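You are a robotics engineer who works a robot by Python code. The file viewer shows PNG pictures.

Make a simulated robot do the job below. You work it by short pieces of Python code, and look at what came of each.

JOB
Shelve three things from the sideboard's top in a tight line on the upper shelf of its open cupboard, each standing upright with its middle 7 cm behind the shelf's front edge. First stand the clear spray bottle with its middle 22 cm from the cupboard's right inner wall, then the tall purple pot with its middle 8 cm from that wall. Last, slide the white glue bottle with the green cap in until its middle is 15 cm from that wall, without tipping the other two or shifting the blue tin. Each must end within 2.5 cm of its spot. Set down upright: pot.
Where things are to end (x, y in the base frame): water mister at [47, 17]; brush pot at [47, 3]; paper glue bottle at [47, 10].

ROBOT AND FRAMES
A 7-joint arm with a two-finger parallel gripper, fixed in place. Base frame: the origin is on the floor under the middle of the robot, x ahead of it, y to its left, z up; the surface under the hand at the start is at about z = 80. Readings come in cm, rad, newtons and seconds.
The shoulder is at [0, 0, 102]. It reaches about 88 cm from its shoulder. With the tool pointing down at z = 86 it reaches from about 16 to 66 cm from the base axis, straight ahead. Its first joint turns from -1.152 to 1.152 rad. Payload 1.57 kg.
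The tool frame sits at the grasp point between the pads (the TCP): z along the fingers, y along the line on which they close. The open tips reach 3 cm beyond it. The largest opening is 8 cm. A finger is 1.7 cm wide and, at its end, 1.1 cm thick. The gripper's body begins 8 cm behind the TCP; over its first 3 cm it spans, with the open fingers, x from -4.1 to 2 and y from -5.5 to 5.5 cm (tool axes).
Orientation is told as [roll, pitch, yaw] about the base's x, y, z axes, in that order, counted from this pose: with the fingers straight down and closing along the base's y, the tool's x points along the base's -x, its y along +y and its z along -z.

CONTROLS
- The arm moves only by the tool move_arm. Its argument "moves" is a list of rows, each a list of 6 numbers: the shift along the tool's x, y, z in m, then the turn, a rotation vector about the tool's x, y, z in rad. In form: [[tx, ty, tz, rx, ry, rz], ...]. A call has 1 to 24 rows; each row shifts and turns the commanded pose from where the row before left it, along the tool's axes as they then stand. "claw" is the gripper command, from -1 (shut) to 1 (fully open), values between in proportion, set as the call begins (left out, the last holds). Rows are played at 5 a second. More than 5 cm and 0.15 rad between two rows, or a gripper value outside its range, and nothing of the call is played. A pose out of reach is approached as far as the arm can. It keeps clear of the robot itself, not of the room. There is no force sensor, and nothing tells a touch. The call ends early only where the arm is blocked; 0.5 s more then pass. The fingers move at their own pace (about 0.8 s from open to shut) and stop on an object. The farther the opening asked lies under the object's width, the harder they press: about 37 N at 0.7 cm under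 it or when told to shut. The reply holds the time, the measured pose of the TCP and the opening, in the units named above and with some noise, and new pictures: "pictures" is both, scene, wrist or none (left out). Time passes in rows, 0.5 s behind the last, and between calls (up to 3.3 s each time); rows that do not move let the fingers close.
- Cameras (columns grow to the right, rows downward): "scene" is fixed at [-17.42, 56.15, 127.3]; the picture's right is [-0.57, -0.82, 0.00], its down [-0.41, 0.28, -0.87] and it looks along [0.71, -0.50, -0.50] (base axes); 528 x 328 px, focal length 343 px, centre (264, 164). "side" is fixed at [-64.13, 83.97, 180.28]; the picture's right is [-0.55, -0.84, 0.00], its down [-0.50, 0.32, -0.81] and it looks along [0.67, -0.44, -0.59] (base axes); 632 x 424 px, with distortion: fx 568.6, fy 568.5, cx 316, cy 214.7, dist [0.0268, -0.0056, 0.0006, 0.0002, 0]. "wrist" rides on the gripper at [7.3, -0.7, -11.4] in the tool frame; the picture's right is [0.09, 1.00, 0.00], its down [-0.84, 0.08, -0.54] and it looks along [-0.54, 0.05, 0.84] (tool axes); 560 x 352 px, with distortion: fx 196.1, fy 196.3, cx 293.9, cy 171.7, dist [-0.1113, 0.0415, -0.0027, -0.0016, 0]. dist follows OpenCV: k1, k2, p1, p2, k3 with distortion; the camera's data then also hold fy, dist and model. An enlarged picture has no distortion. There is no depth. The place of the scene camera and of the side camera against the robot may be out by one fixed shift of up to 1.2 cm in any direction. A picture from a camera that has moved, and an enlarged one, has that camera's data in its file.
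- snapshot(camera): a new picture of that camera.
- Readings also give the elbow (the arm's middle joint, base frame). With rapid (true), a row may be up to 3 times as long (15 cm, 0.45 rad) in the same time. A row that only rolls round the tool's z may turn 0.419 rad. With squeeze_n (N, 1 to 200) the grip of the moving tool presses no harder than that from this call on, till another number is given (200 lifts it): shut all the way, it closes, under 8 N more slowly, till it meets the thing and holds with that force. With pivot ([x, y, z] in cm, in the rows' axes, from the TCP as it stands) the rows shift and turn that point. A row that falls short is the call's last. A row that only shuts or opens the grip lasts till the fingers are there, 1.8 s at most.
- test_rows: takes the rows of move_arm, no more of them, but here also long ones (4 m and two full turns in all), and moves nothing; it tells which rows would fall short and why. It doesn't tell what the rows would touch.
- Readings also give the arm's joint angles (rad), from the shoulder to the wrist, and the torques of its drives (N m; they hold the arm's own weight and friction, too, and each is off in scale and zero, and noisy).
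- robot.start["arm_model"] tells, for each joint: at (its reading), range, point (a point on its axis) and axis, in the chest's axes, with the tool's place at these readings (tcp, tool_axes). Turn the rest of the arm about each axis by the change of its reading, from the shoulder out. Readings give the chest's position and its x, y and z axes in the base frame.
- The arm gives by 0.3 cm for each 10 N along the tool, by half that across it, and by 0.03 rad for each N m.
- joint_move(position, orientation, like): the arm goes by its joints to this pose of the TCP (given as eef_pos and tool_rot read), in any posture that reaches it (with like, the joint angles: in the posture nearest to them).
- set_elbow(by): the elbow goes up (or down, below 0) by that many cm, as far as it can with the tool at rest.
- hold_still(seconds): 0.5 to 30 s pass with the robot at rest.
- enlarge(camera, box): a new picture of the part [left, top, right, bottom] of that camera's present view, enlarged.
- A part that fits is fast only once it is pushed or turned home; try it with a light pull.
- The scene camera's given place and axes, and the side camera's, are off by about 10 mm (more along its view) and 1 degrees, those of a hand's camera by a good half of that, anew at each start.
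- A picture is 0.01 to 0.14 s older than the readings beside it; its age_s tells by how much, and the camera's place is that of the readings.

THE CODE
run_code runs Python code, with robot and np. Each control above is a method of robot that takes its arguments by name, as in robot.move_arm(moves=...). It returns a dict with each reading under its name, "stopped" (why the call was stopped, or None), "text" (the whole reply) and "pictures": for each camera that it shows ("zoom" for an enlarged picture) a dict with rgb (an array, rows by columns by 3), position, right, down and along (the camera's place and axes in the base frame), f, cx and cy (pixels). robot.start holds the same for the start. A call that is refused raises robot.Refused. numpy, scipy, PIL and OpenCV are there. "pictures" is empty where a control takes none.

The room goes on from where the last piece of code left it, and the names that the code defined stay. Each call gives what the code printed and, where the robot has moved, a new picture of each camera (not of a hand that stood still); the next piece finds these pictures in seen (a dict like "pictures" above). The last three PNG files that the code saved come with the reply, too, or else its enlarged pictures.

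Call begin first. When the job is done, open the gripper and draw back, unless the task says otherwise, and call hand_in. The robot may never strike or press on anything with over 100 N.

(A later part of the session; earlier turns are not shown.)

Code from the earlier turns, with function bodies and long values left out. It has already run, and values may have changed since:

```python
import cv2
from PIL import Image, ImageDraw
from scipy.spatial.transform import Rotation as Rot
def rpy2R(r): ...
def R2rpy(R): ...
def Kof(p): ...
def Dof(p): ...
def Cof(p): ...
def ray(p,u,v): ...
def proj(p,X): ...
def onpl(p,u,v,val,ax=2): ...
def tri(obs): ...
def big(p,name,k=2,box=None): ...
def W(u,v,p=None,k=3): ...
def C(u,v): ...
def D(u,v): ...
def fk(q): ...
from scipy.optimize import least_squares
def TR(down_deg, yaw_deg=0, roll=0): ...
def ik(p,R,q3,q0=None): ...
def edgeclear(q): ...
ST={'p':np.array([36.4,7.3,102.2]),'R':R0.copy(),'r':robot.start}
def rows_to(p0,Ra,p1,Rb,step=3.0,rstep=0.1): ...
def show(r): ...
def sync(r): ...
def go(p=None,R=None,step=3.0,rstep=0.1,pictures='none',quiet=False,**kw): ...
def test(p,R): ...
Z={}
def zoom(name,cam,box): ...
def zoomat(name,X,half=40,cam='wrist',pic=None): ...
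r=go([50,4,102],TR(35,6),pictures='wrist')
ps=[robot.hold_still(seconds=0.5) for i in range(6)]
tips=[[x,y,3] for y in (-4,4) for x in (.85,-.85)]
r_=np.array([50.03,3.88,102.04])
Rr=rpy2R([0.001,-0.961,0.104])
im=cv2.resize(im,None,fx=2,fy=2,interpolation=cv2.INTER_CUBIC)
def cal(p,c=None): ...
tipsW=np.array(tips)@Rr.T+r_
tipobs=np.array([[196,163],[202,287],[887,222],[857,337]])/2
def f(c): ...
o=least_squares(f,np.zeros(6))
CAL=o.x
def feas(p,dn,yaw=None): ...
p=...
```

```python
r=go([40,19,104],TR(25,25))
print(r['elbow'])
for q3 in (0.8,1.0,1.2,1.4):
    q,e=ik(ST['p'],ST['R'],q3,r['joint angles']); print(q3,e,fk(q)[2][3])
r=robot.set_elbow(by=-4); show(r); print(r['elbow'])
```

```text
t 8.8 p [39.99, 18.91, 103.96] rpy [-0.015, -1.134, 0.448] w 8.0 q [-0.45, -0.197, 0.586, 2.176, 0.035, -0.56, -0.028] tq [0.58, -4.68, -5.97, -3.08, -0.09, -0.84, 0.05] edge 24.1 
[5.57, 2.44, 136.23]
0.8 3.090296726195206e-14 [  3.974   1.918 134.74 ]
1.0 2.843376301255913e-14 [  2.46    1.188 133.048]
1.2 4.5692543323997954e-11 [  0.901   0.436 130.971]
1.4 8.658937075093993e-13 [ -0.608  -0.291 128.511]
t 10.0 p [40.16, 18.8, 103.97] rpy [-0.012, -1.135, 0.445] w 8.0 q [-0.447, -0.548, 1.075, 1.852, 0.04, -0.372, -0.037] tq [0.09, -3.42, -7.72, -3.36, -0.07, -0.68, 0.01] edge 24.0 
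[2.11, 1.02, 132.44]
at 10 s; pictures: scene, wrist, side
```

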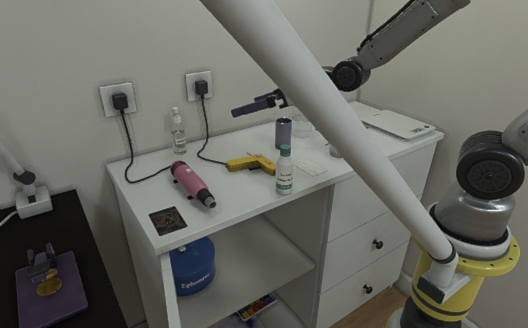

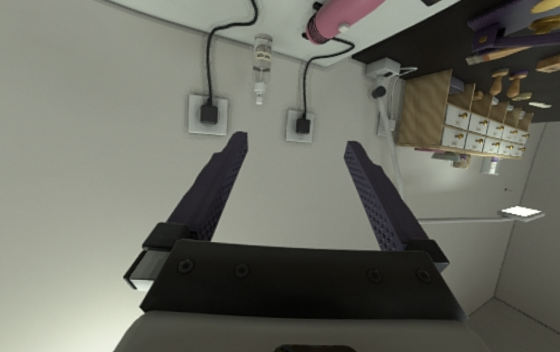

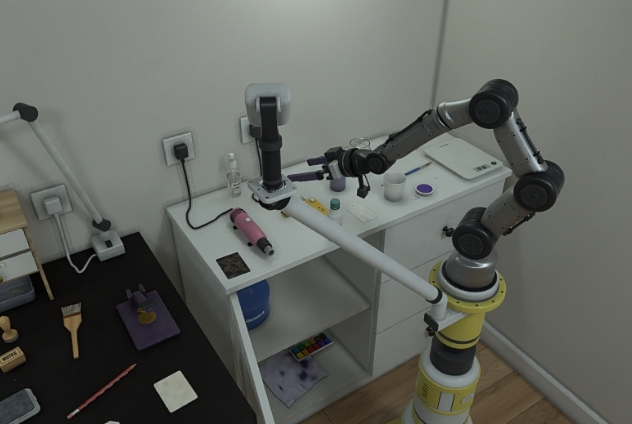

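```python
print('mast foot',tri([C(1335,775),D(875,598)]),'bracket',tri([C(1325,908),D(868,661)]),tri([C(1255,835),D(850,627)]))
print('flange R', onpl(*C(1558,745),76), onpl(*D(1011,575),76),onpl(*D(862,560),76))
print('door top',onpl(*W(1440,330),77),onpl(*W(1679,60),77),onpl(*D(530,847),77),onpl(*D(462,595),77))
def hd(p): return np.degrees(np.arctan2(p[1],p[0]))
def testpath(pts,dn=25):
    p,R=ST['p'],ST['R'];rows=[]
    for w in pts:
        R1=TR(dn,w[3] if len(w)>3 else hd(w)); w=np.array(w[:3],float)
        rows+=rows_to(p,R,w,R1,50,1.0); p,R=w,R1
    return robot.test_rows(moves=rows)['text']
print(testpath([[29,18,102],[29,18,90],[29,18,80],[29,18,70],[29,18,60]]))
print(testpath([[28,26,102],[28,26,90],[28,26,80],[28,26,70],[28,26,60],[32,14,57],[47,17,53]]))
zoom('cam_side','side',[290,130,410,210])
```

```text
mast foot (array([-1.093,  9.72 , 87.496]), [0.18, 0.18]) bracket (array([-3.741, 12.209, 81.232]), [0.0, 0.0]) (array([ 1.724,  9.959, 80.514]), [0.15, 0.15])
flange R [ -3.975 -18.97   76.   ] [  0.388 -17.585  76.   ] [13.176 -3.162 76.   ]
door top [34.987 44.08  77.   ] [22.198 46.247 77.   ] [-0.988 55.222 77.   ] [35.485 44.952 77.   ]
every row is in reach
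every row is in reach
at 10 s; pictures: scene, wrist, side, 030_zoom.png
```

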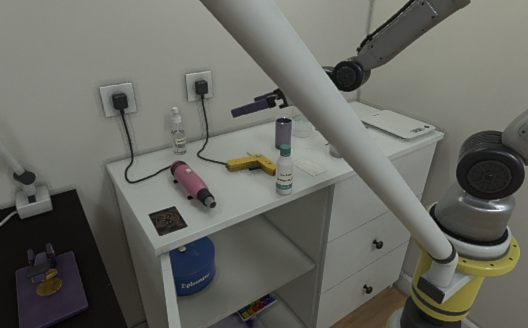

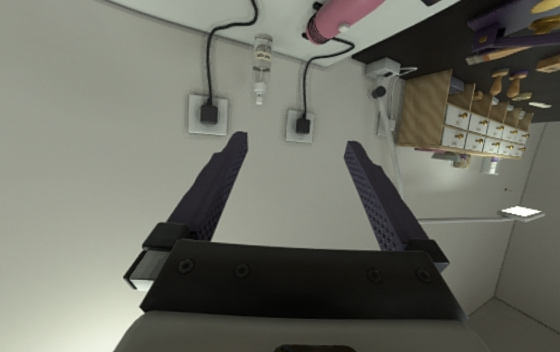

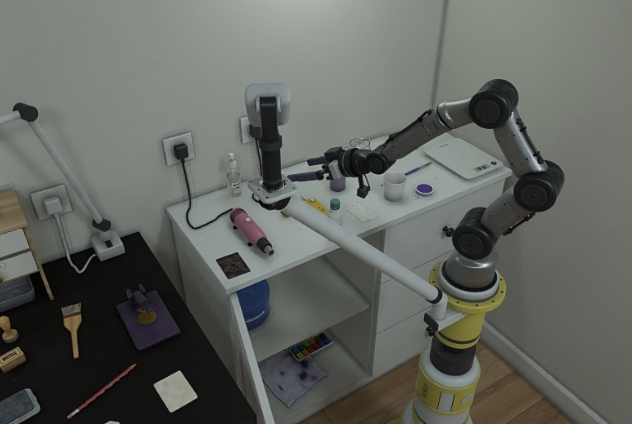

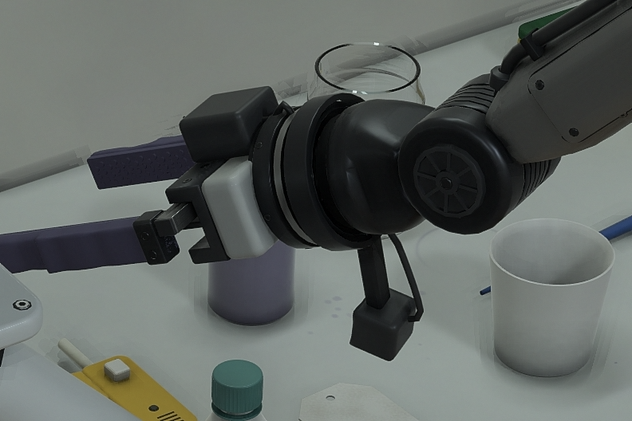

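```python
def gop(p,dn=25,yaw=None,**kw): return go(p,TR(dn,hd(p) if yaw is None else yaw),**kw)
gop([27,26,102],claw=0.0)
gop([27,26,90])
r=gop([27,26,80],pictures='wrist'); Z['d']=r['pictures']['wrist']
zoomat('d_glue',[37.4,11.7,86],70,pic=Z['d'])
zoomat('d_mist',[72.5,25.4,87],40,pic=Z['d'])
```

```text
t 11.5 p [27.06, 25.92, 102.16] rpy [-0.014, -1.134, 0.778] w 4.01 q [-0.766, -0.738, 1.093, 2.091, 0.007, -0.438, -0.012] tq [0.4, -1.51, -6.36, -3.66, -0.11, -0.81, 0.07] edge 23.6 
t 12.7 p [27.07, 25.97, 90.0] rpy [-0.012, -1.135, 0.777] w 4.01 q [-0.764, -0.546, 1.477, 1.937, 0.0, -0.86, -0.005] tq [0.01, -3.74, -7.21, -1.65, 0.03, -0.69, 0.0] edge 12.7 
t 14.0 p [27.14, 26.04, 79.88] rpy [-0.012, -1.135, 0.777] w 4.01 q [-0.764, 0.058, 1.47, 1.785, 0.002, -1.306, -0.005] tq [0.0, -5.48, -5.18, -0.11, -0.02, -0.68, 0.0] edge 7.8
at 14 s; pictures: scene, wrist, side, 035_zoom.png, 036_zoom.png
```

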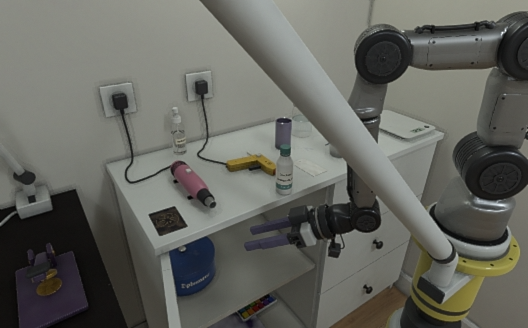

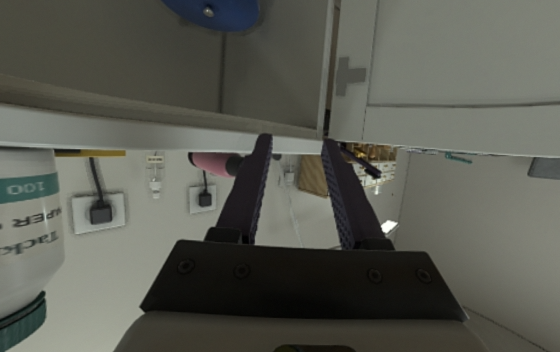

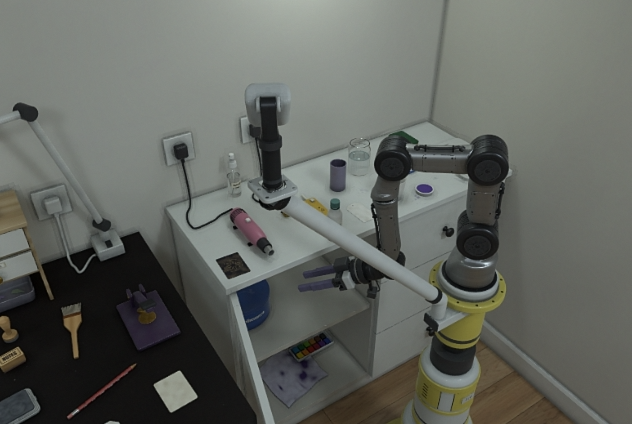

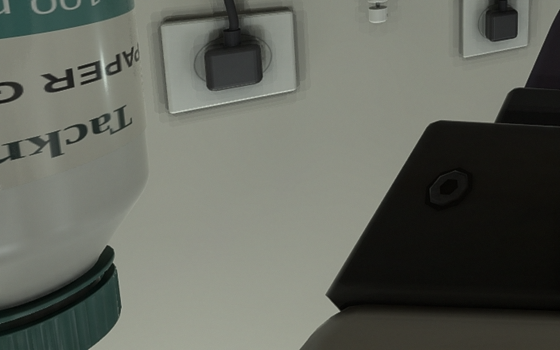

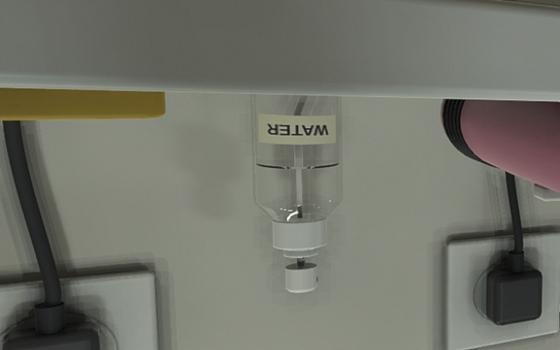

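```python
gop([28,25,68])
r=gop([31,20,58],pictures='wrist'); Z['e']=r['pictures']['wrist']
r=gop([34,8,56],dn=35,pictures='wrist'); Z['f']=r['pictures']['wrist']
big(Z['e'],'e.png',2)
zoomat('f_corner',[40,-5,45],45,pic=Z['f'])
Image.fromarray(Z['f_corner']['rgb']).save('fc.png')
```

```text
t 15.4 p [28.05, 24.86, 68.2] rpy [-0.01, -1.144, 0.742] w 4.01 q [-0.724, 0.607, 1.491, 1.405, -0.005, -1.504, -0.007] tq [0.09, -7.62, -3.07, 0.34, -0.04, -0.7, 0.0] edge 11.7 
t 16.6 p [31.28, 19.87, 58.17] rpy [-0.002, -1.141, 0.579] w 4.01 q [-0.552, 1.021, 1.456, 1.038, -0.023, -1.517, -0.01] tq [-0.28, -8.78, -2.04, 1.08, 0.05, -0.73, 0.03] edge 15.5 
t 18.1 p [34.12, 8.0, 56.12] rpy [-0.001, -0.956, 0.232] w 4.01 q [-0.23, 0.974, 1.436, 1.124, -0.002, -1.349, 0.0] tq [-0.12, -8.35, -1.87, 1.25, 0.03, -0.63, 0.12] edge 12.9
at 18 s; pictures: scene, wrist, side, e.png, fc.png
```

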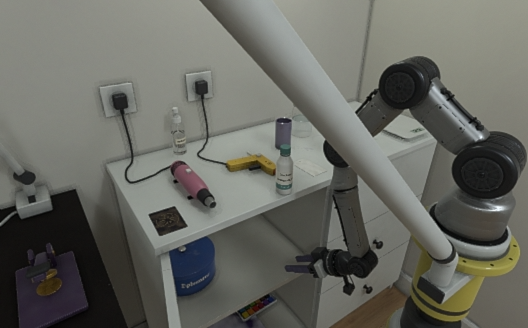

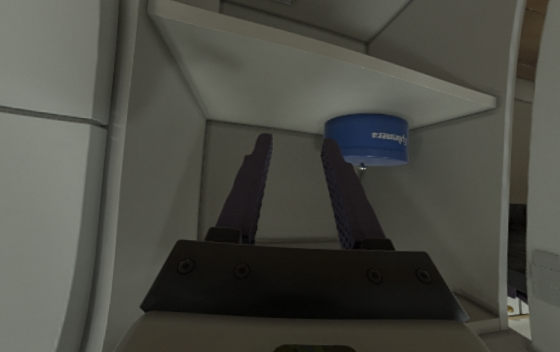

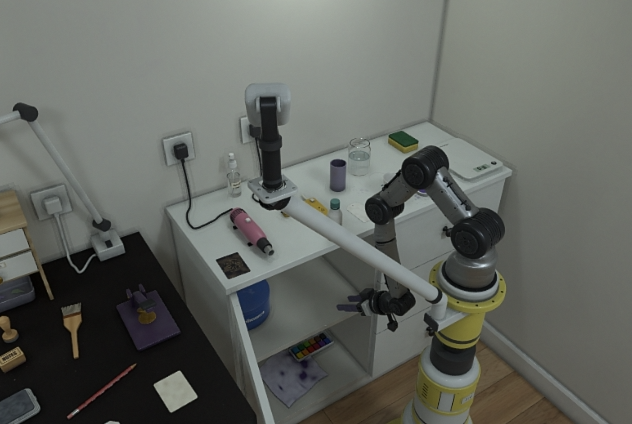

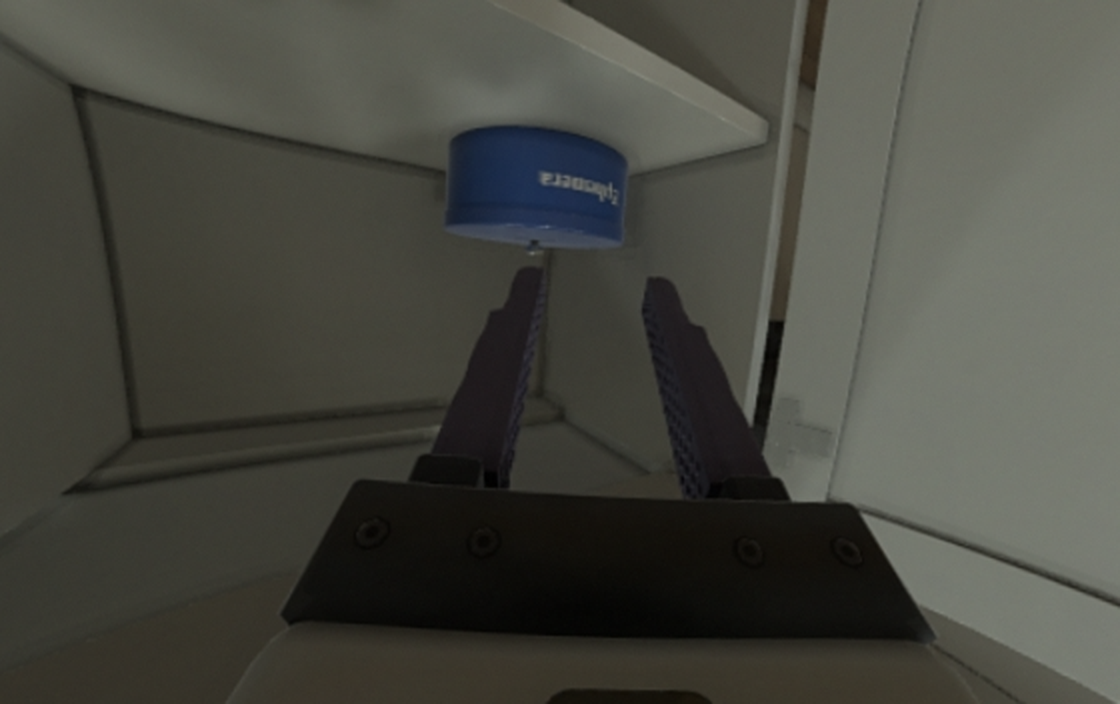

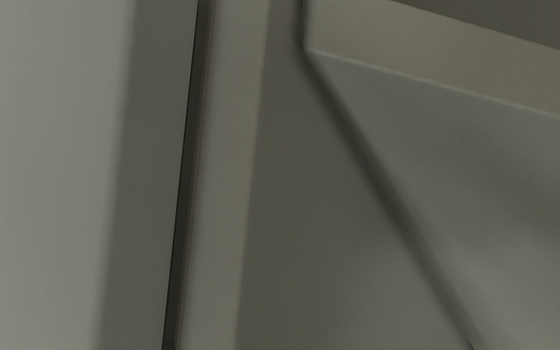

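```python
zoom('f_left','wrist',[440,70,540,133])
r=gop([35,9,48],dn=30,pictures='wrist'); Z['g']=r['pictures']['wrist']
zoomat('g_corner',[40,-5,44],35,pic=Z['g'])
zoomat('g_left',[40,42,44],35,pic=Z['g'])
```

```text
t 19.2 p [35.15, 9.05, 48.0] rpy [-0.004, -1.05, 0.251] w 4.01 q [-0.25, 1.391, 1.3, 0.775, 0.002, -1.375, -0.002] tq [0.18, -8.86, -1.16, 0.84, 0.01, -0.67, 0.05] edge 12.3
at 19 s; pictures: scene, wrist, side, 043_zoom.png, 045_zoom.png, 046_zoom.png
```

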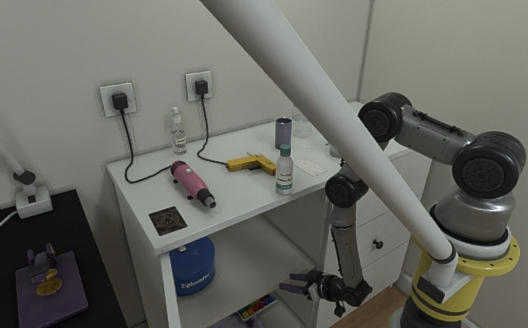

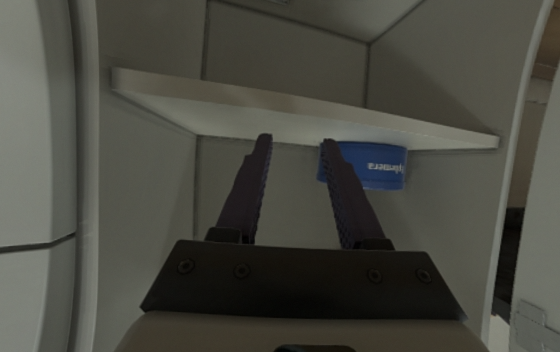

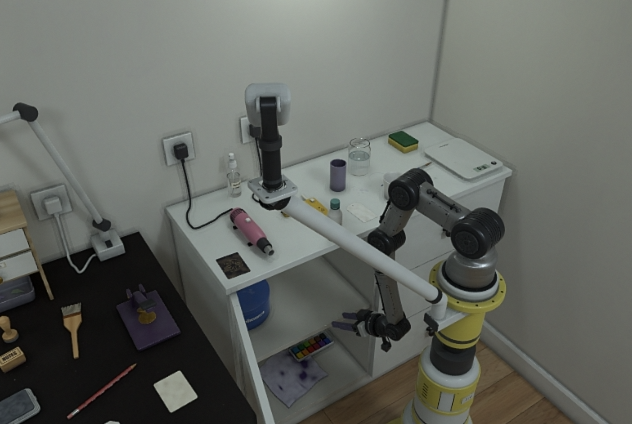

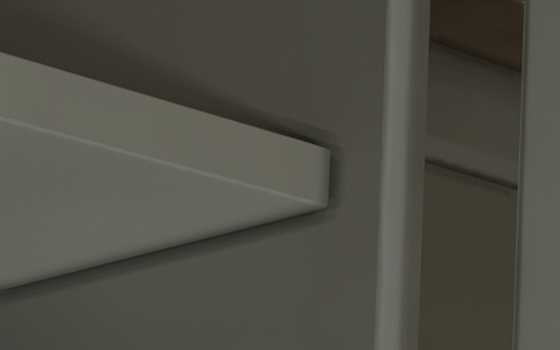

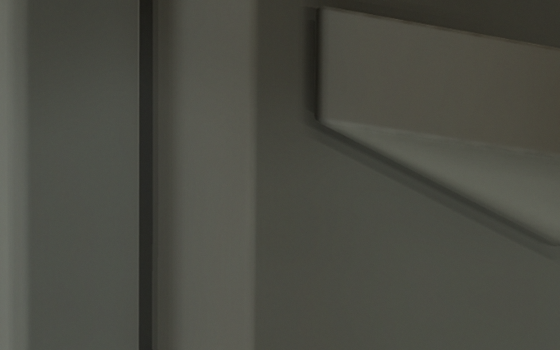

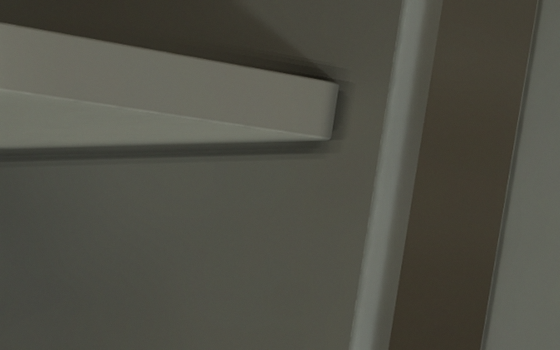

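```python
OBS=dict(
 sR=[('f_corner',305,51),('g_corner',320,121),('a_shelf',106,173)],
 sL=[('f_left',327,206),('g_left',332,140),('a_shelf',480,209),('e',383.3,71)],
 mtop=[('b_mist',277,284),('c_mist',258,308),('d_mist',301,292)],
 prim=[('a_pot',239,247),('c_pot',270,136)],
)
for k,o in OBS.items(): print(k,tri([(cal(Z[n]),u,v) for n,u,v in o]), tri([(cal(Z[n]),u,v) for n,u,v in o[:2]]))
def f(x):
    c=x[:6]; res=[(proj(cal(Z['b_f'],c),tipsW)-tipobs).ravel()/2.5,c[:3]/0.4,c[3:]/0.008]
    for i,(k,o) in enumerate(OBS.items()):
        X=x[6+3*i:9+3*i]
        for n,u,v in o:
            oo,d=ray(cal(Z[n],c),u,v); w=X-oo; res.append((w-d*(w@d))/(0.1+0.003*np.linalg.norm(w)))
    return np.concatenate(res)
x0=np.r_[CAL,np.concatenate([tri([(cal(Z[n]),u,v) for n,u,v in o])[0] for o in OBS.values()])]
o=least_squares(f,x0);print(o.x[:6],'\n',o.x[6:].reshape(-1,3),o.cost)
for c in (CAL,o.x[:6]):
    print([onpl(cal(Z[n],c),u,v,40,0) for n,u,v in [('f_corner',305,51),('g_corner',320,121),('g_corner',559,153),('g_left',0,90),('g_left',332,140),('f_left',0,121)]])
```

```text
sR (array([39.845, -4.57 , 43.609]), [0.2, 0.24, 0.27]) (array([40.706, -4.858, 43.248]), [0.03, 0.03])
sL (array([40.061, 42.679, 43.307]), [0.21, 0.19, 0.34, 0.05]) (array([40.453, 43.048, 43.183]), [0.02, 0.02])
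mtop (array([72.609, 25.419, 94.156]), [0.07, 0.18, 0.24]) (array([72.788, 25.395, 94.033]), [0.05, 0.05])
prim (array([57.337, -3.155, 89.408]), [0.21, 0.21]) (array([57.337, -3.155, 89.408]), [0.21, 0.21])
[-0.28   0.109  0.163  0.013  0.004 -0.005] 
 [[40.237 -4.653 43.393]
 [40.279 42.964 43.381]
 [72.578 25.353 94.326]
 [58.012 -3.378 89.018]] 6.310302430109154
[array([40.   , -4.556, 43.74 ]), array([40.   , -4.45 , 43.424]), array([40.   , -1.365, 43.355]), array([40.   , 28.45 , 43.325]), array([40.   , 42.124, 43.29 ]), array([40.   , 29.345, 43.646])]
[array([40.   , -4.535, 43.706]), array([40.   , -4.484, 43.367]), array([40.   , -1.39 , 43.312]), array([40.   , 28.523, 43.416]), array([40.   , 42.249, 43.443]), array([40.   , 29.385, 43.766])]
at 19 s; pictures: none, as the robot has not moved
```

```python
CAL=(CAL+o.x[:6])/2
for n,u,v in [('b_mist',0,66),('b_mist',230,137),('b_mist',420,198),('c_mist',0,66),('c_mist',400,128),('c_mist',505,142),('c_pot',140,162),('c_pot',550,227),('b_pot',559,322)]:
    print('back edge',n,onpl(cal(Z[n]),u,v,80))
print('plug R',tri([(cal(Z['c']),330,156),(cal(Z['d']),101,213)]),'plug L',tri([(cal(Z['c']),424,164),(cal(Z['d']),205,200),(cal(Z['b']),342,216)]))
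print('cable',[onpl(cal(Z['b_mist']),u,v,80.3).round(1) for u,v in [(280,0),(250,45),(140,82),(425,63)]])
print('heatgun end',tri([(cal(Z['b']),352,95),(cal(Z['c']),470,54)]))
gop([31,20,58]);gop([28,25,68]);gop([27,26,80]);gop([27,26,100])
r=gop([50,20,101],yaw=15)
```

```text
back edge b_mist [77.464  6.567 80.   ]
back edge b_mist [77.188 22.606 80.   ]
back edge b_mist [77.172 39.328 80.   ]
back edge c_mist [77.619 10.636 80.   ]
back edge c_mist [77.576 38.026 80.   ]
back edge c_mist [77.288 45.803 80.   ]
back edge c_pot [ 77.143 -16.79   80.   ]
back edge c_pot [77.24  13.898 80.   ]
back edge b_pot [76.884  3.013 80.   ]
plug R (array([77.257, 15.318, 97.713]), [0.05, 0.05]) plug L (array([76.375, 39.194, 97.598]), [0.16, 0.12, 0.08])
cable [array([64.8, 21.5, 80.3]), array([68.5, 21. , 80.3]), array([74.5, 15.4, 80.3]), array([65. , 31.6, 80.3])]
heatgun end (array([60.034, 31.406, 82.121]), [0.09, 0.09])
t 20.8 p [31.05, 19.96, 58.03] rpy [0.001, -1.133, 0.57] w 4.01 q [-0.576, 1.014, 1.463, 1.037, 0.005, -1.504, 0.002] tq [0.4, -7.81, -2.24, 0.45, -0.13, -0.84, 0.01] edge 15.8 
t 22.1 p [28.17, 25.14, 67.79] rpy [0.001, -1.135, 0.724] w 4.01 q [-0.73, 0.653, 1.426, 1.449, 0.003, -1.517, 0.002] tq [0.67, -7.63, -3.42, 0.52, -0.14, -0.88, -0.02] edge 11.9 
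t 23.5 p [27.1, 25.89, 79.78] rpy [0.004, -1.133, 0.767] w 4.01 q [-0.759, 0.211, 1.321, 1.881, -0.01, -1.405, -0.002] tq [0.49, -6.36, -4.91, -0.08, -0.17, -0.85, 0.01] edge 8.0 
t 25.3 p [27.04, 26.15, 100.06] rpy [0.005, -1.134, 0.765] w 4.01 q [-0.763, -0.325, 0.735, 2.349, -0.01, -0.752, 0.007] tq [0.31, -3.01, -5.55, -2.67, 0.01, -0.84, 0.02] edge 21.6 
t 27.3 p [49.99, 19.97, 101.29] rpy [-0.009, -1.135, 0.272] w 4.01 q [-0.452, 0.072, 0.616, 1.857, 0.33, -0.555, -0.208] tq [-0.33, -8.63, -7.31, -2.82, -0.06, -0.84, -0.03] edge 21.1
at 27 s; pictures: scene, wrist, side
```

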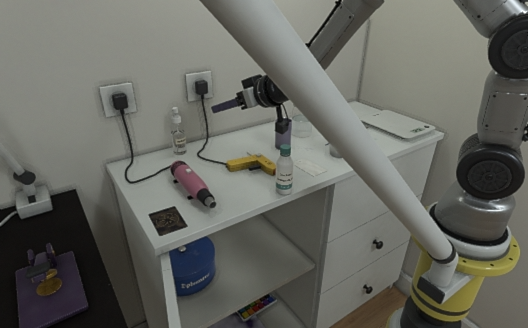

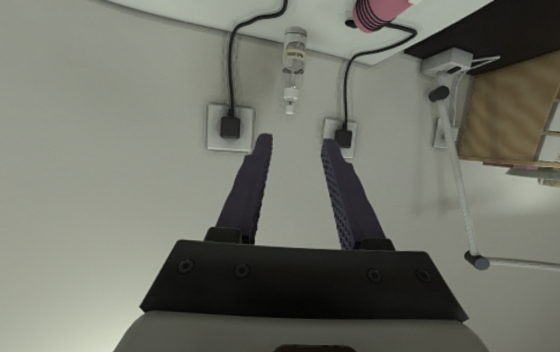

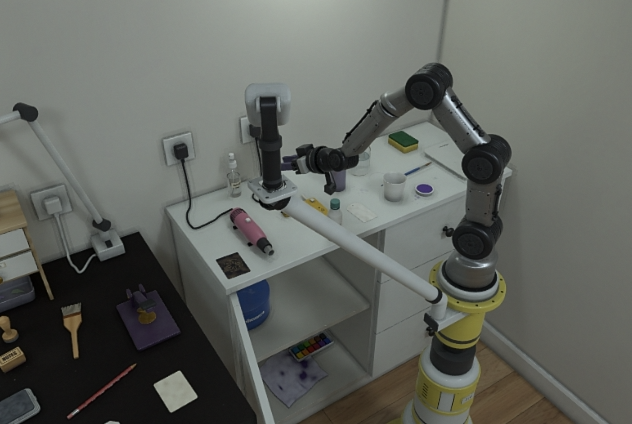

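```python
M=np.array([72.6,25.4,87.]); Rm=TR(25,19.3)
go(M-8*Rm[:,2]+[0,0,6],Rm,claw=0.8)
r=go(M-8*Rm[:,2],Rm,pictures='wrist'); Z['h']=r['pictures']['wrist']
zoomat('h_mist',M,85,pic=Z['h'])
def overlay(name,cyls,pts=[],k=2,out=None):
    p=cal(Z[name]); im=cv2.resize(p['rgb'],None,fx=k,fy=k,interpolation=cv2.INTER_CUBIC).copy()
    for (x,y,z,rad) in cyls:
        a=np.linspace(0,2*np.pi,48); P=np.c_[x+rad*np.cos(a),y+rad*np.sin(a),z+0*a]
        for u,v in proj(p,P): cv2.circle(im,(int(round(k*(u+.5)-.5)),int(round(k*(v+.5)-.5))),1,(255,0,0),-1)
    for X in pts:
        u,v=proj(p,X)[0]; cv2.circle(im,(int(k*u),int(k*v)),3,(0,255,0),-1)
    Image.fromarray(im).save(out or name+'.png')
overlay('h_mist',[(72.6,25.4,80,2),(72.6,25.4,87,2),(72.6,25.4,94.2,.7)])
```

```text
t 29.0 p [65.84, 22.97, 96.5] rpy [0.003, -1.136, 0.328] w 7.21 q [-0.337, 0.555, 0.499, 1.306, 0.014, -0.354, -0.01] tq [-0.34, -12.78, -8.8, -3.22, 0.04, -0.87, -0.02] edge 16.4 
t 29.8 p [65.9, 23.01, 90.35] rpy [0.001, -1.137, 0.33] w 7.21 q [-0.337, 0.653, 0.55, 1.272, 0.012, -0.471, -0.007] tq [0.28, -13.86, -8.96, -3.35, -0.12, -0.7, 0.07] edge 10.3
at 30 s; pictures: scene, wrist, side, h_mist.png
```

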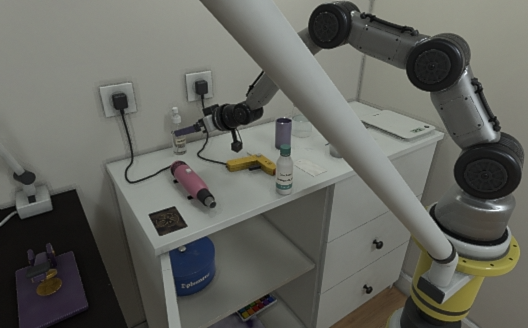

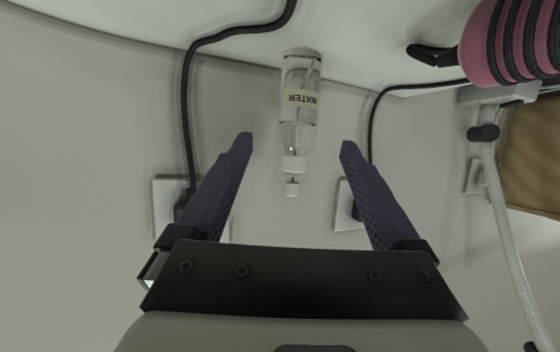

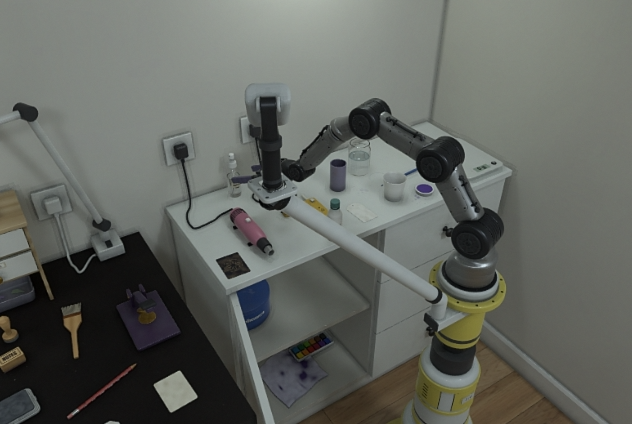

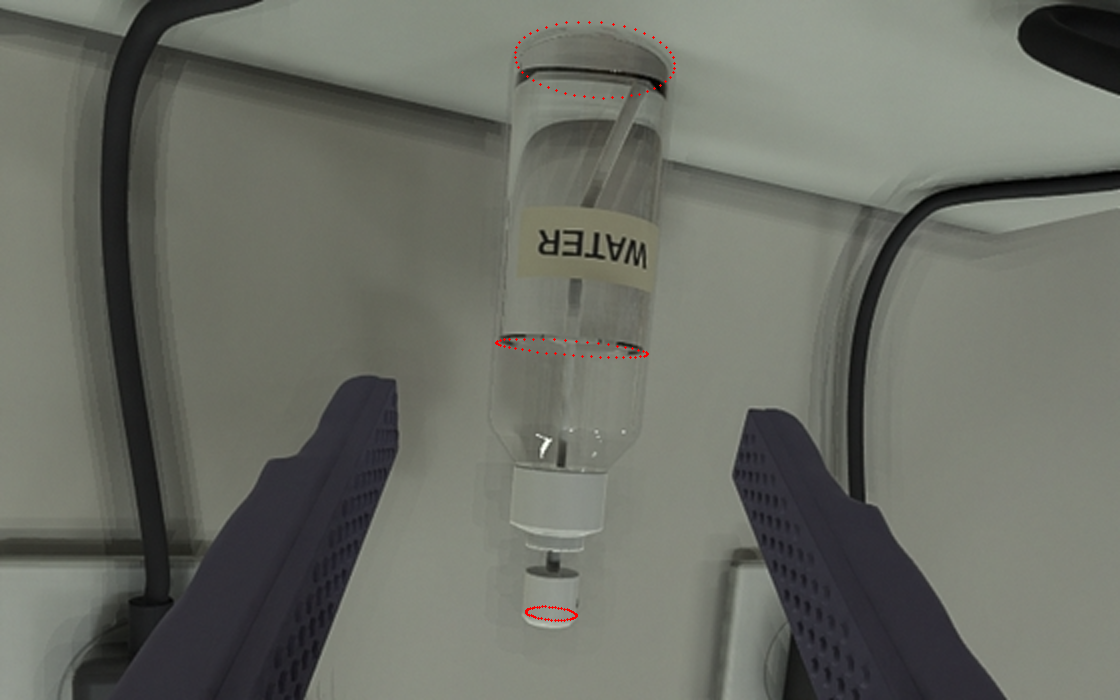

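```python
M=np.array([72.5,25.35,86.8])
r=go(M,Rm,step=1.5,pictures='wrist'); Z['i']=r['pictures']['wrist']
zoom('i_mist','wrist',[150,60,440,242])
overlay('i_mist',[(72.6,25.4,80,2),(72.6,25.4,87,2),(72.6,25.4,94.2,.7)],[M])
zoomat('i_side',[66,23,86],45,cam='scene'); Image.fromarray(Z['i_side']['rgb']).save('is.png')
```

```text
t 31.4 p [72.57, 25.4, 86.81] rpy [0.003, -1.134, 0.33] w 7.21 q [-0.339, 0.948, 0.41, 0.963, 0.019, -0.314, -0.016] tq [0.36, -16.08, -9.41, -3.69, -0.03, -0.84, -0.02] edge 6.8
at 31 s; pictures: scene, wrist, side, i_mist.png, is.png
```

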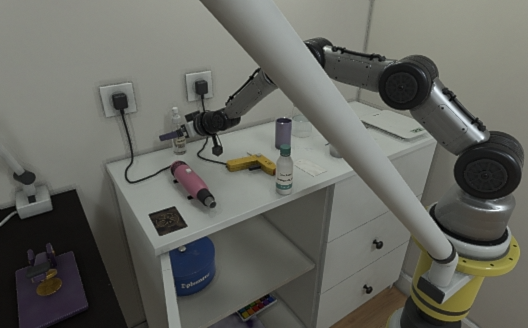

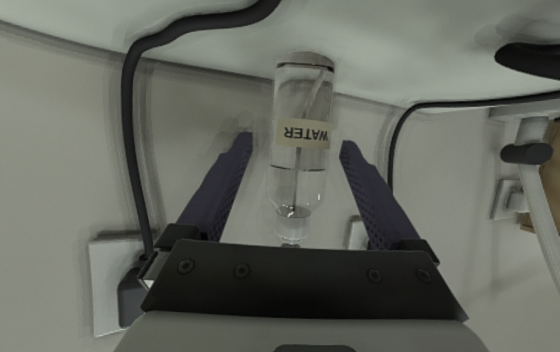

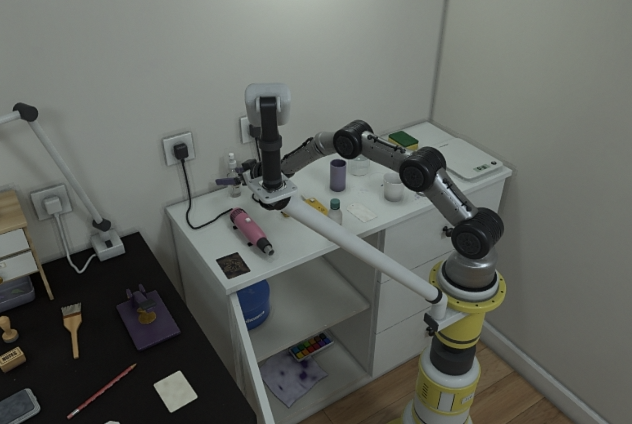

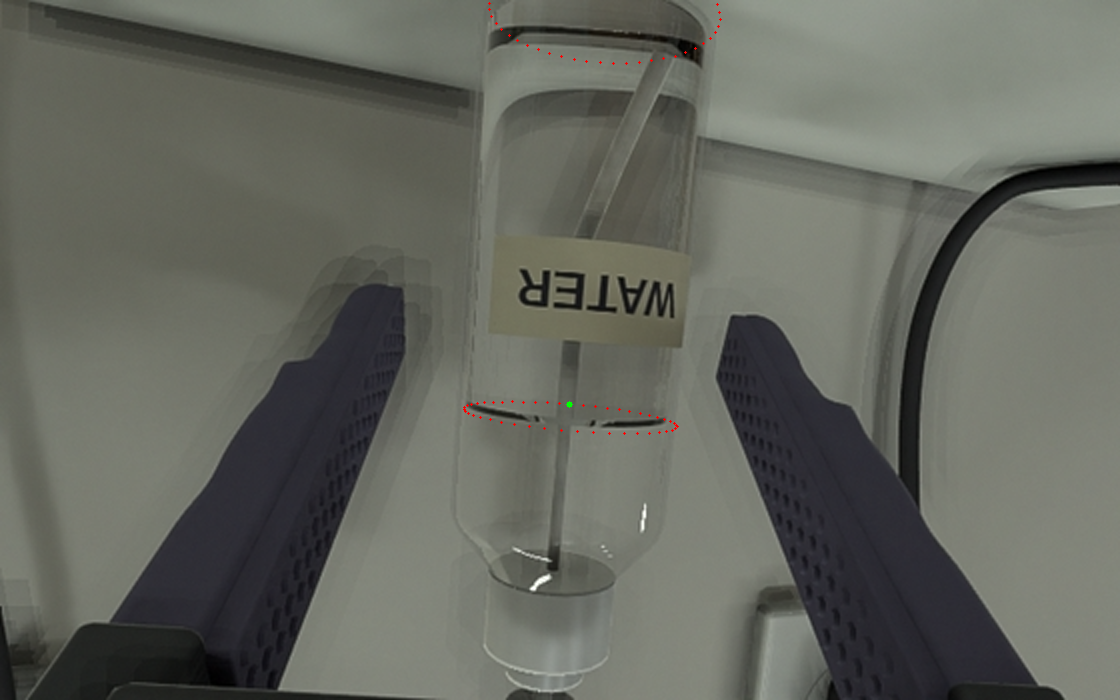

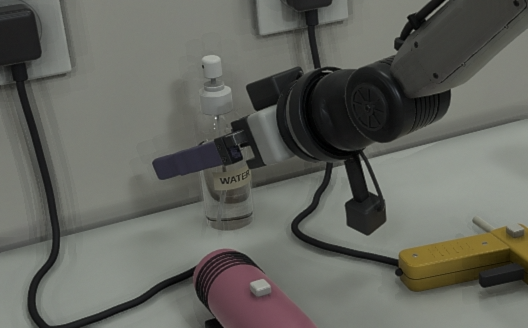

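```python
def grip(c,n=None,rows=6,pictures='none'):
    kw={} if n is None else dict(squeeze_n=n)
    r=robot.move_arm(moves=[[0]*6]*rows,claw=c,pictures=pictures,**kw); ST['r']=r; show(r); return r
r=grip(-1,20,rows=8,pictures='wrist'); Z['m0']=r['pictures']['wrist']
zoom('m0z','wrist',[200,30,400,156])
go(M+[0,0,2],step=0.7)
r=go(M+[-4,-1.4,13],step=2,pictures='wrist'); Z['m1']=r['pictures']['wrist']
zoom('m1z','wrist',[200,30,400,156])
```

```text
t 34.3 p [72.58, 25.42, 86.85] rpy [0.003, -1.136, 0.334] w 4.08 q [-0.335, 0.948, 0.412, 0.963, -0.009, -0.316, 0.009] tq [0.01, -15.75, -9.68, -3.69, -0.06, -0.76, 0.02] edge 6.8 
t 35.3 p [72.75, 25.27, 88.85] rpy [0.001, -1.134, 0.334] w 4.08 q [-0.335, 0.908, 0.405, 0.981, -0.01, -0.286, 0.01] tq [0.06, -16.31, -10.26, -4.09, 0.03, -0.98, -0.03] edge 8.9 
t 37.0 p [68.57, 23.79, 99.74] rpy [0.002, -1.134, 0.336] w 4.08 q [-0.332, 0.597, 0.428, 1.194, -0.026, -0.211, 0.023] tq [-0.21, -14.65, -10.38, -4.54, 0.03, -0.92, -0.04] edge 19.8
at 37 s; pictures: scene, wrist, side, 064_zoom.png, 067_zoom.png
```

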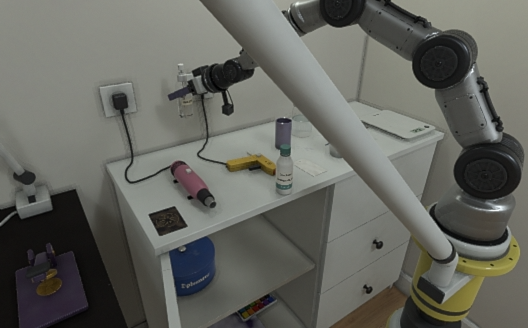

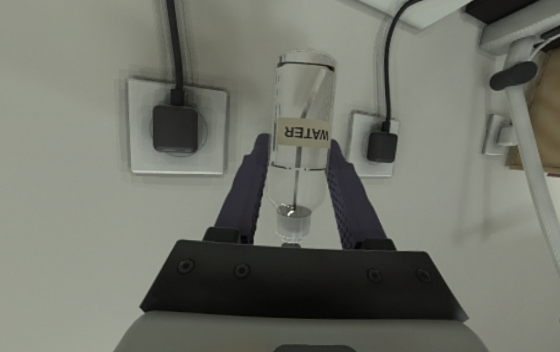

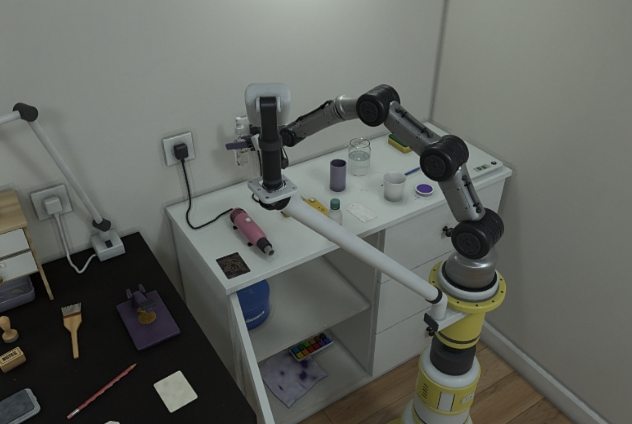

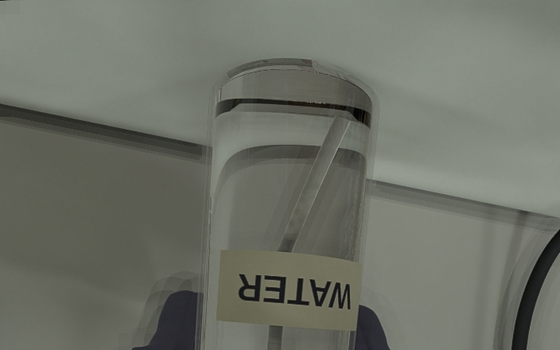

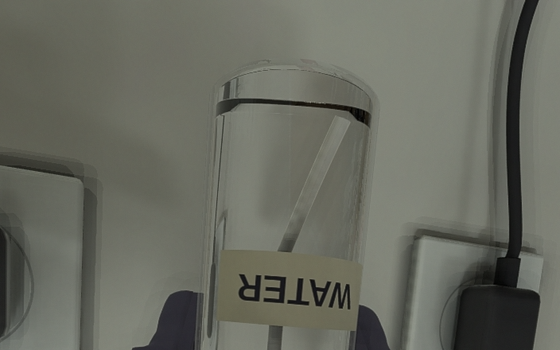

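```python
gop([45,24,102]); r=gop([27,26,102])
if r['joint angles'][2]<1.0:
    q,e=ik(ST['p'],ST['R'],1.1,r['joint angles']); by=fk(q)[2][3][2]-r['elbow'][2]; print('by',by)
    r=robot.set_elbow(by=float(by)); show(r)
gop([27,26,90]);gop([27,26,80]);gop([28,25,68]);r=gop([31,20,58])
```

```text
t 39.5 p [45.07, 24.0, 102.03] rpy [-0.005, -1.135, 0.495] w 1.11 q [-0.489, -0.014, 0.625, 1.951, -0.002, -0.555, -0.002] tq [-0.21, -7.17, -7.15, -2.77, 0.01, -0.82, 0.01] edge 21.9 
t 41.4 p [27.04, 25.96, 101.9] rpy [0.001, -1.138, 0.76] w 0.01 q [-0.773, -0.37, 0.698, 2.353, 0.019, -0.677, -0.009] tq [0.84, -2.77, -6.04, -2.62, -0.1, -0.67, 0.05] edge 23.2 
by -4.075808246571711
t 42.5 p [27.05, 25.96, 101.85] rpy [0.003, -1.141, 0.759] w 0.01 q [-0.77, -0.695, 1.07, 2.112, 0.016, -0.485, -0.01] tq [0.13, -1.51, -6.78, -2.92, -0.07, -0.76, 0.04] edge 23.2 
t 43.7 p [27.17, 26.12, 89.98] rpy [0.004, -1.141, 0.759] w 0.01 q [-0.773, -0.518, 1.466, 1.939, 0.014, -0.885, -0.003] tq [0.19, -3.87, -7.36, -1.87, -0.02, -0.73, -0.01] edge 12.6 
t 45.0 p [27.06, 25.92, 79.97] rpy [0.004, -1.141, 0.759] w 0.01 q [-0.773, 0.066, 1.464, 1.787, 0.01, -1.316, 0.003] tq [0.18, -6.76, -5.3, 0.18, -0.02, -0.84, 0.03] edge 7.9 
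t 46.6 p [28.16, 25.07, 67.81] rpy [-0.003, -1.136, 0.733] w 0.01 q [-0.723, 0.623, 1.475, 1.405, -0.007, -1.497, -0.003] tq [0.03, -8.33, -3.86, 0.73, -0.01, -0.67, 0.0] edge 11.9 
t 47.9 p [31.28, 20.01, 58.05] rpy [-0.004, -1.137, 0.579] w 0.01 q [-0.564, 1.023, 1.445, 1.051, -0.01, -1.515, -0.007] tq [-0.15, -8.59, -2.02, 0.94, 0.0, -0.67, 0.05] edge 15.5
at 48 s; pictures: scene, wrist, side
```

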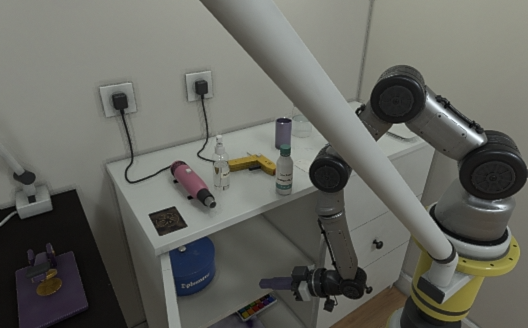

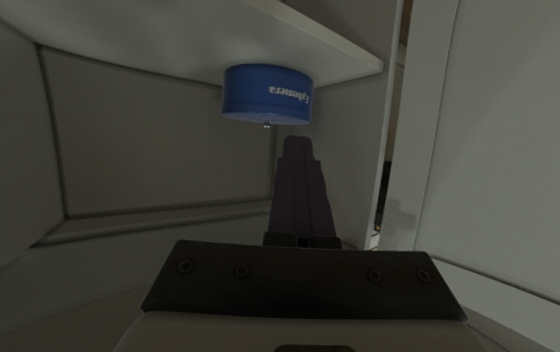

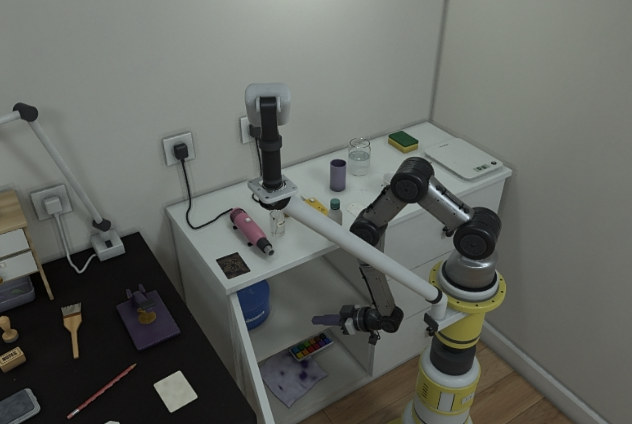

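```python
zoom('n1','scene',[130,80,350,230]); zoom('n2','scene',[180,125,290,205]); zoom('n3','side',[220,170,360,265])
```

```text
at 48 s; pictures: 077_zoom.png, 078_zoom.png, 079_zoom.png
```

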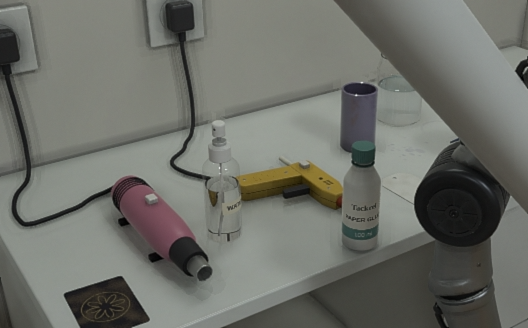

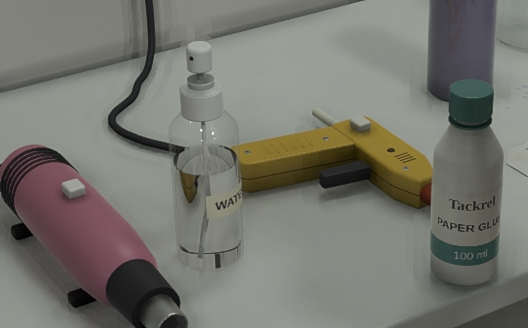

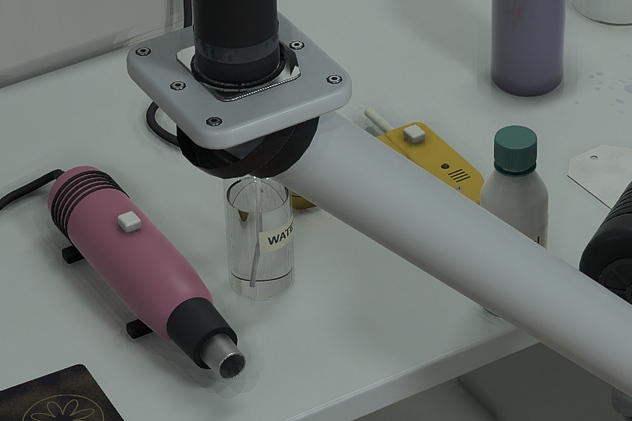

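```python
print(onpl(Z['n2'],211,255,80),onpl(Z['n2'],199,47,94.3),onpl(Z['n3'],262,283,80))
gop([28,25,68]);gop([27,26,80]);
r=gop([27,26,92],pictures='wrist'); Z['j']=r['pictures']['wrist']
zoomat('j_mist',[46,24,87],70,pic=Z['j'])
r=gop([36,20,103],dn=50,claw=0.8,pictures='wrist'); Z['k']=r['pictures']['wrist']
zoomat('k_mist',[46,24,87],80,pic=Z['k'])
```

```text
[46.9   23.831 80.   ] [46.007 24.092 94.3  ] [48.209 23.563 80.   ]
t 49.1 p [27.78, 25.08, 67.94] rpy [-0.002, -1.135, 0.725] w 0.01 q [-0.745, 0.602, 1.492, 1.408, 0.021, -1.497, 0.007] tq [0.74, -7.44, -3.46, 0.26, -0.11, -0.85, 0.01] edge 11.8 
t 50.4 p [27.28, 26.06, 79.92] rpy [0.001, -1.132, 0.766] w 0.01 q [-0.756, 0.159, 1.367, 1.848, -0.009, -1.365, -0.002] tq [0.6, -5.85, -5.09, -0.09, -0.12, -0.86, 0.02] edge 7.8 
t 51.8 p [27.12, 25.9, 91.95] rpy [0.001, -1.132, 0.766] w 0.01 q [-0.763, -0.169, 1.033, 2.215, -0.005, -1.07, 0.0] tq [0.28, -4.44, -5.46, -1.15, -0.04, -0.84, 0.03] edge 14.3 
t 53.5 p [36.14, 20.11, 102.9] rpy [-0.005, -0.7, 0.509] w 7.2 q [-0.515, -0.002, 0.108, 2.262, -0.127, 0.073, 0.133] tq [0.93, -6.18, -4.94, -3.29, -0.17, -0.56, 0.06] edge 22.9
at 54 s; pictures: scene, wrist, side, 083_zoom.png, 085_zoom.png
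```

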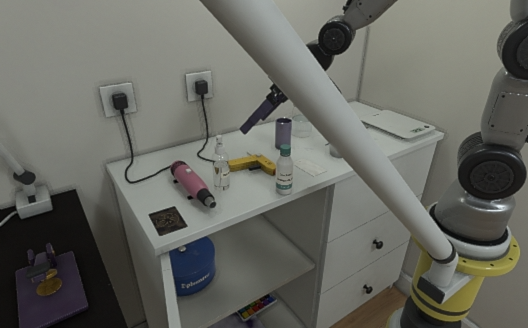

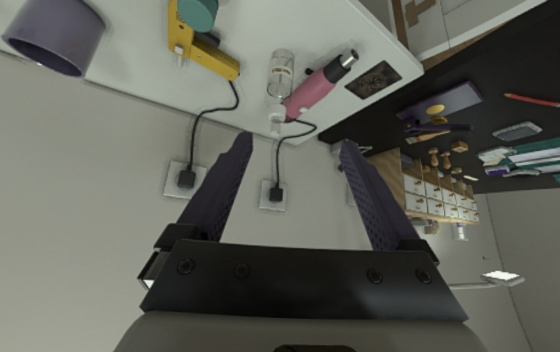

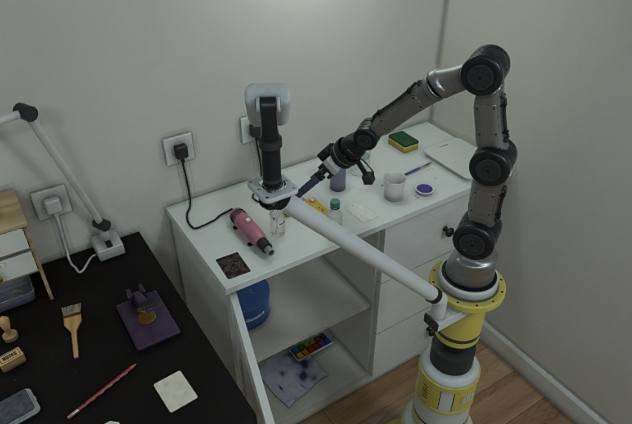

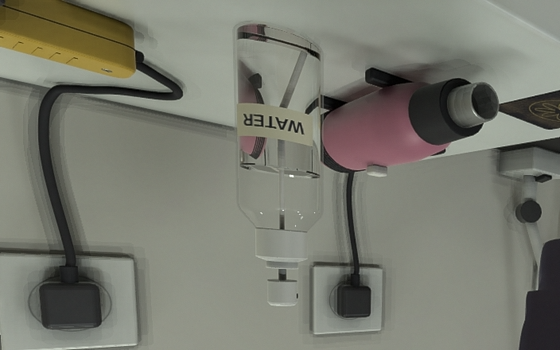

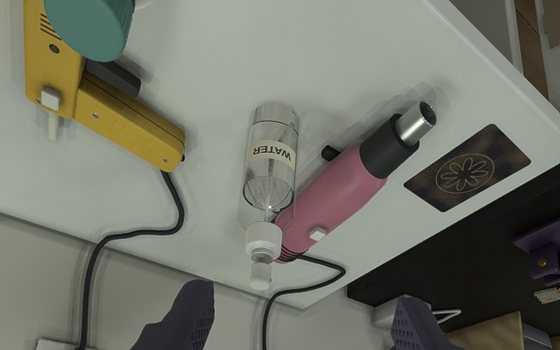

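```python
print(tri([(cal(Z['j_mist']),282.5,303),(cal(Z['k_mist']),260,284)]))
print(onpl(cal(Z['j_mist']),281,24,80),onpl(cal(Z['k_mist']),278,102,80))
print('gluecap',tri([(cal(Z['a_glue']),302,238),(cal(Z['k']),196,13)]))
print('nozzle',tri([(cal(Z['j_mist']),485,101),(cal(Z['k_mist']),428,113)]))
X=tri([(cal(Z['j_mist']),282.5,303),(cal(Z['k_mist']),260,284)])[0]
overlay('j_mist',[(X[0],X[1],80,2.05),(X[0],X[1],87,2.05),(X[0],X[1],X[2],.7)])
feas([X[0],X[1],86.5],25); feas([X[0]-7,X[1]-3.6,90],25)
```

```text
(array([48.308, 24.009, 94.273]), [0.08, 0.08])
[46.256 23.557 80.   ] [46.66  23.207 80.   ]
gluecap (array([37.886, 11.653, 92.468]), [0.09, 0.09])
nozzle (array([39.344, 31.095, 82.606]), [0.04, 0.04])
[48.308 24.009 86.5  ] 25 0.5:[0.56,1.95,0.0,-1.00]c6.5 0.8:[0.38,1.75,0.0,-0.92]c6.5 1.0:[0.25,1.61,0.0,-0.85]c6.5 1.2:[0.13,1.45,0.0,-0.77]c6.5 1.4:[0.00,1.29,0.0,-0.69]c6.5 1.6:[-0.12,1.12,0.0,-0.59]c6.5
[41.308 20.409 90.   ] 25 0.5:[0.39,2.25,0.0,-1.14]c10.0 0.8:[0.19,2.06,0.0,-1.04]c10.0 1.0:[0.04,1.93,0.0,-0.96]c10.0 1.2:[-0.12,1.79,0.0,-0.86]c10.0 1.4:[-0.28,1.65,0.0,-0.76]c10.0 1.6:[-0.46,1.51,0.0,-0.65]c10.0
at 54 s; pictures: j_mist.png
```

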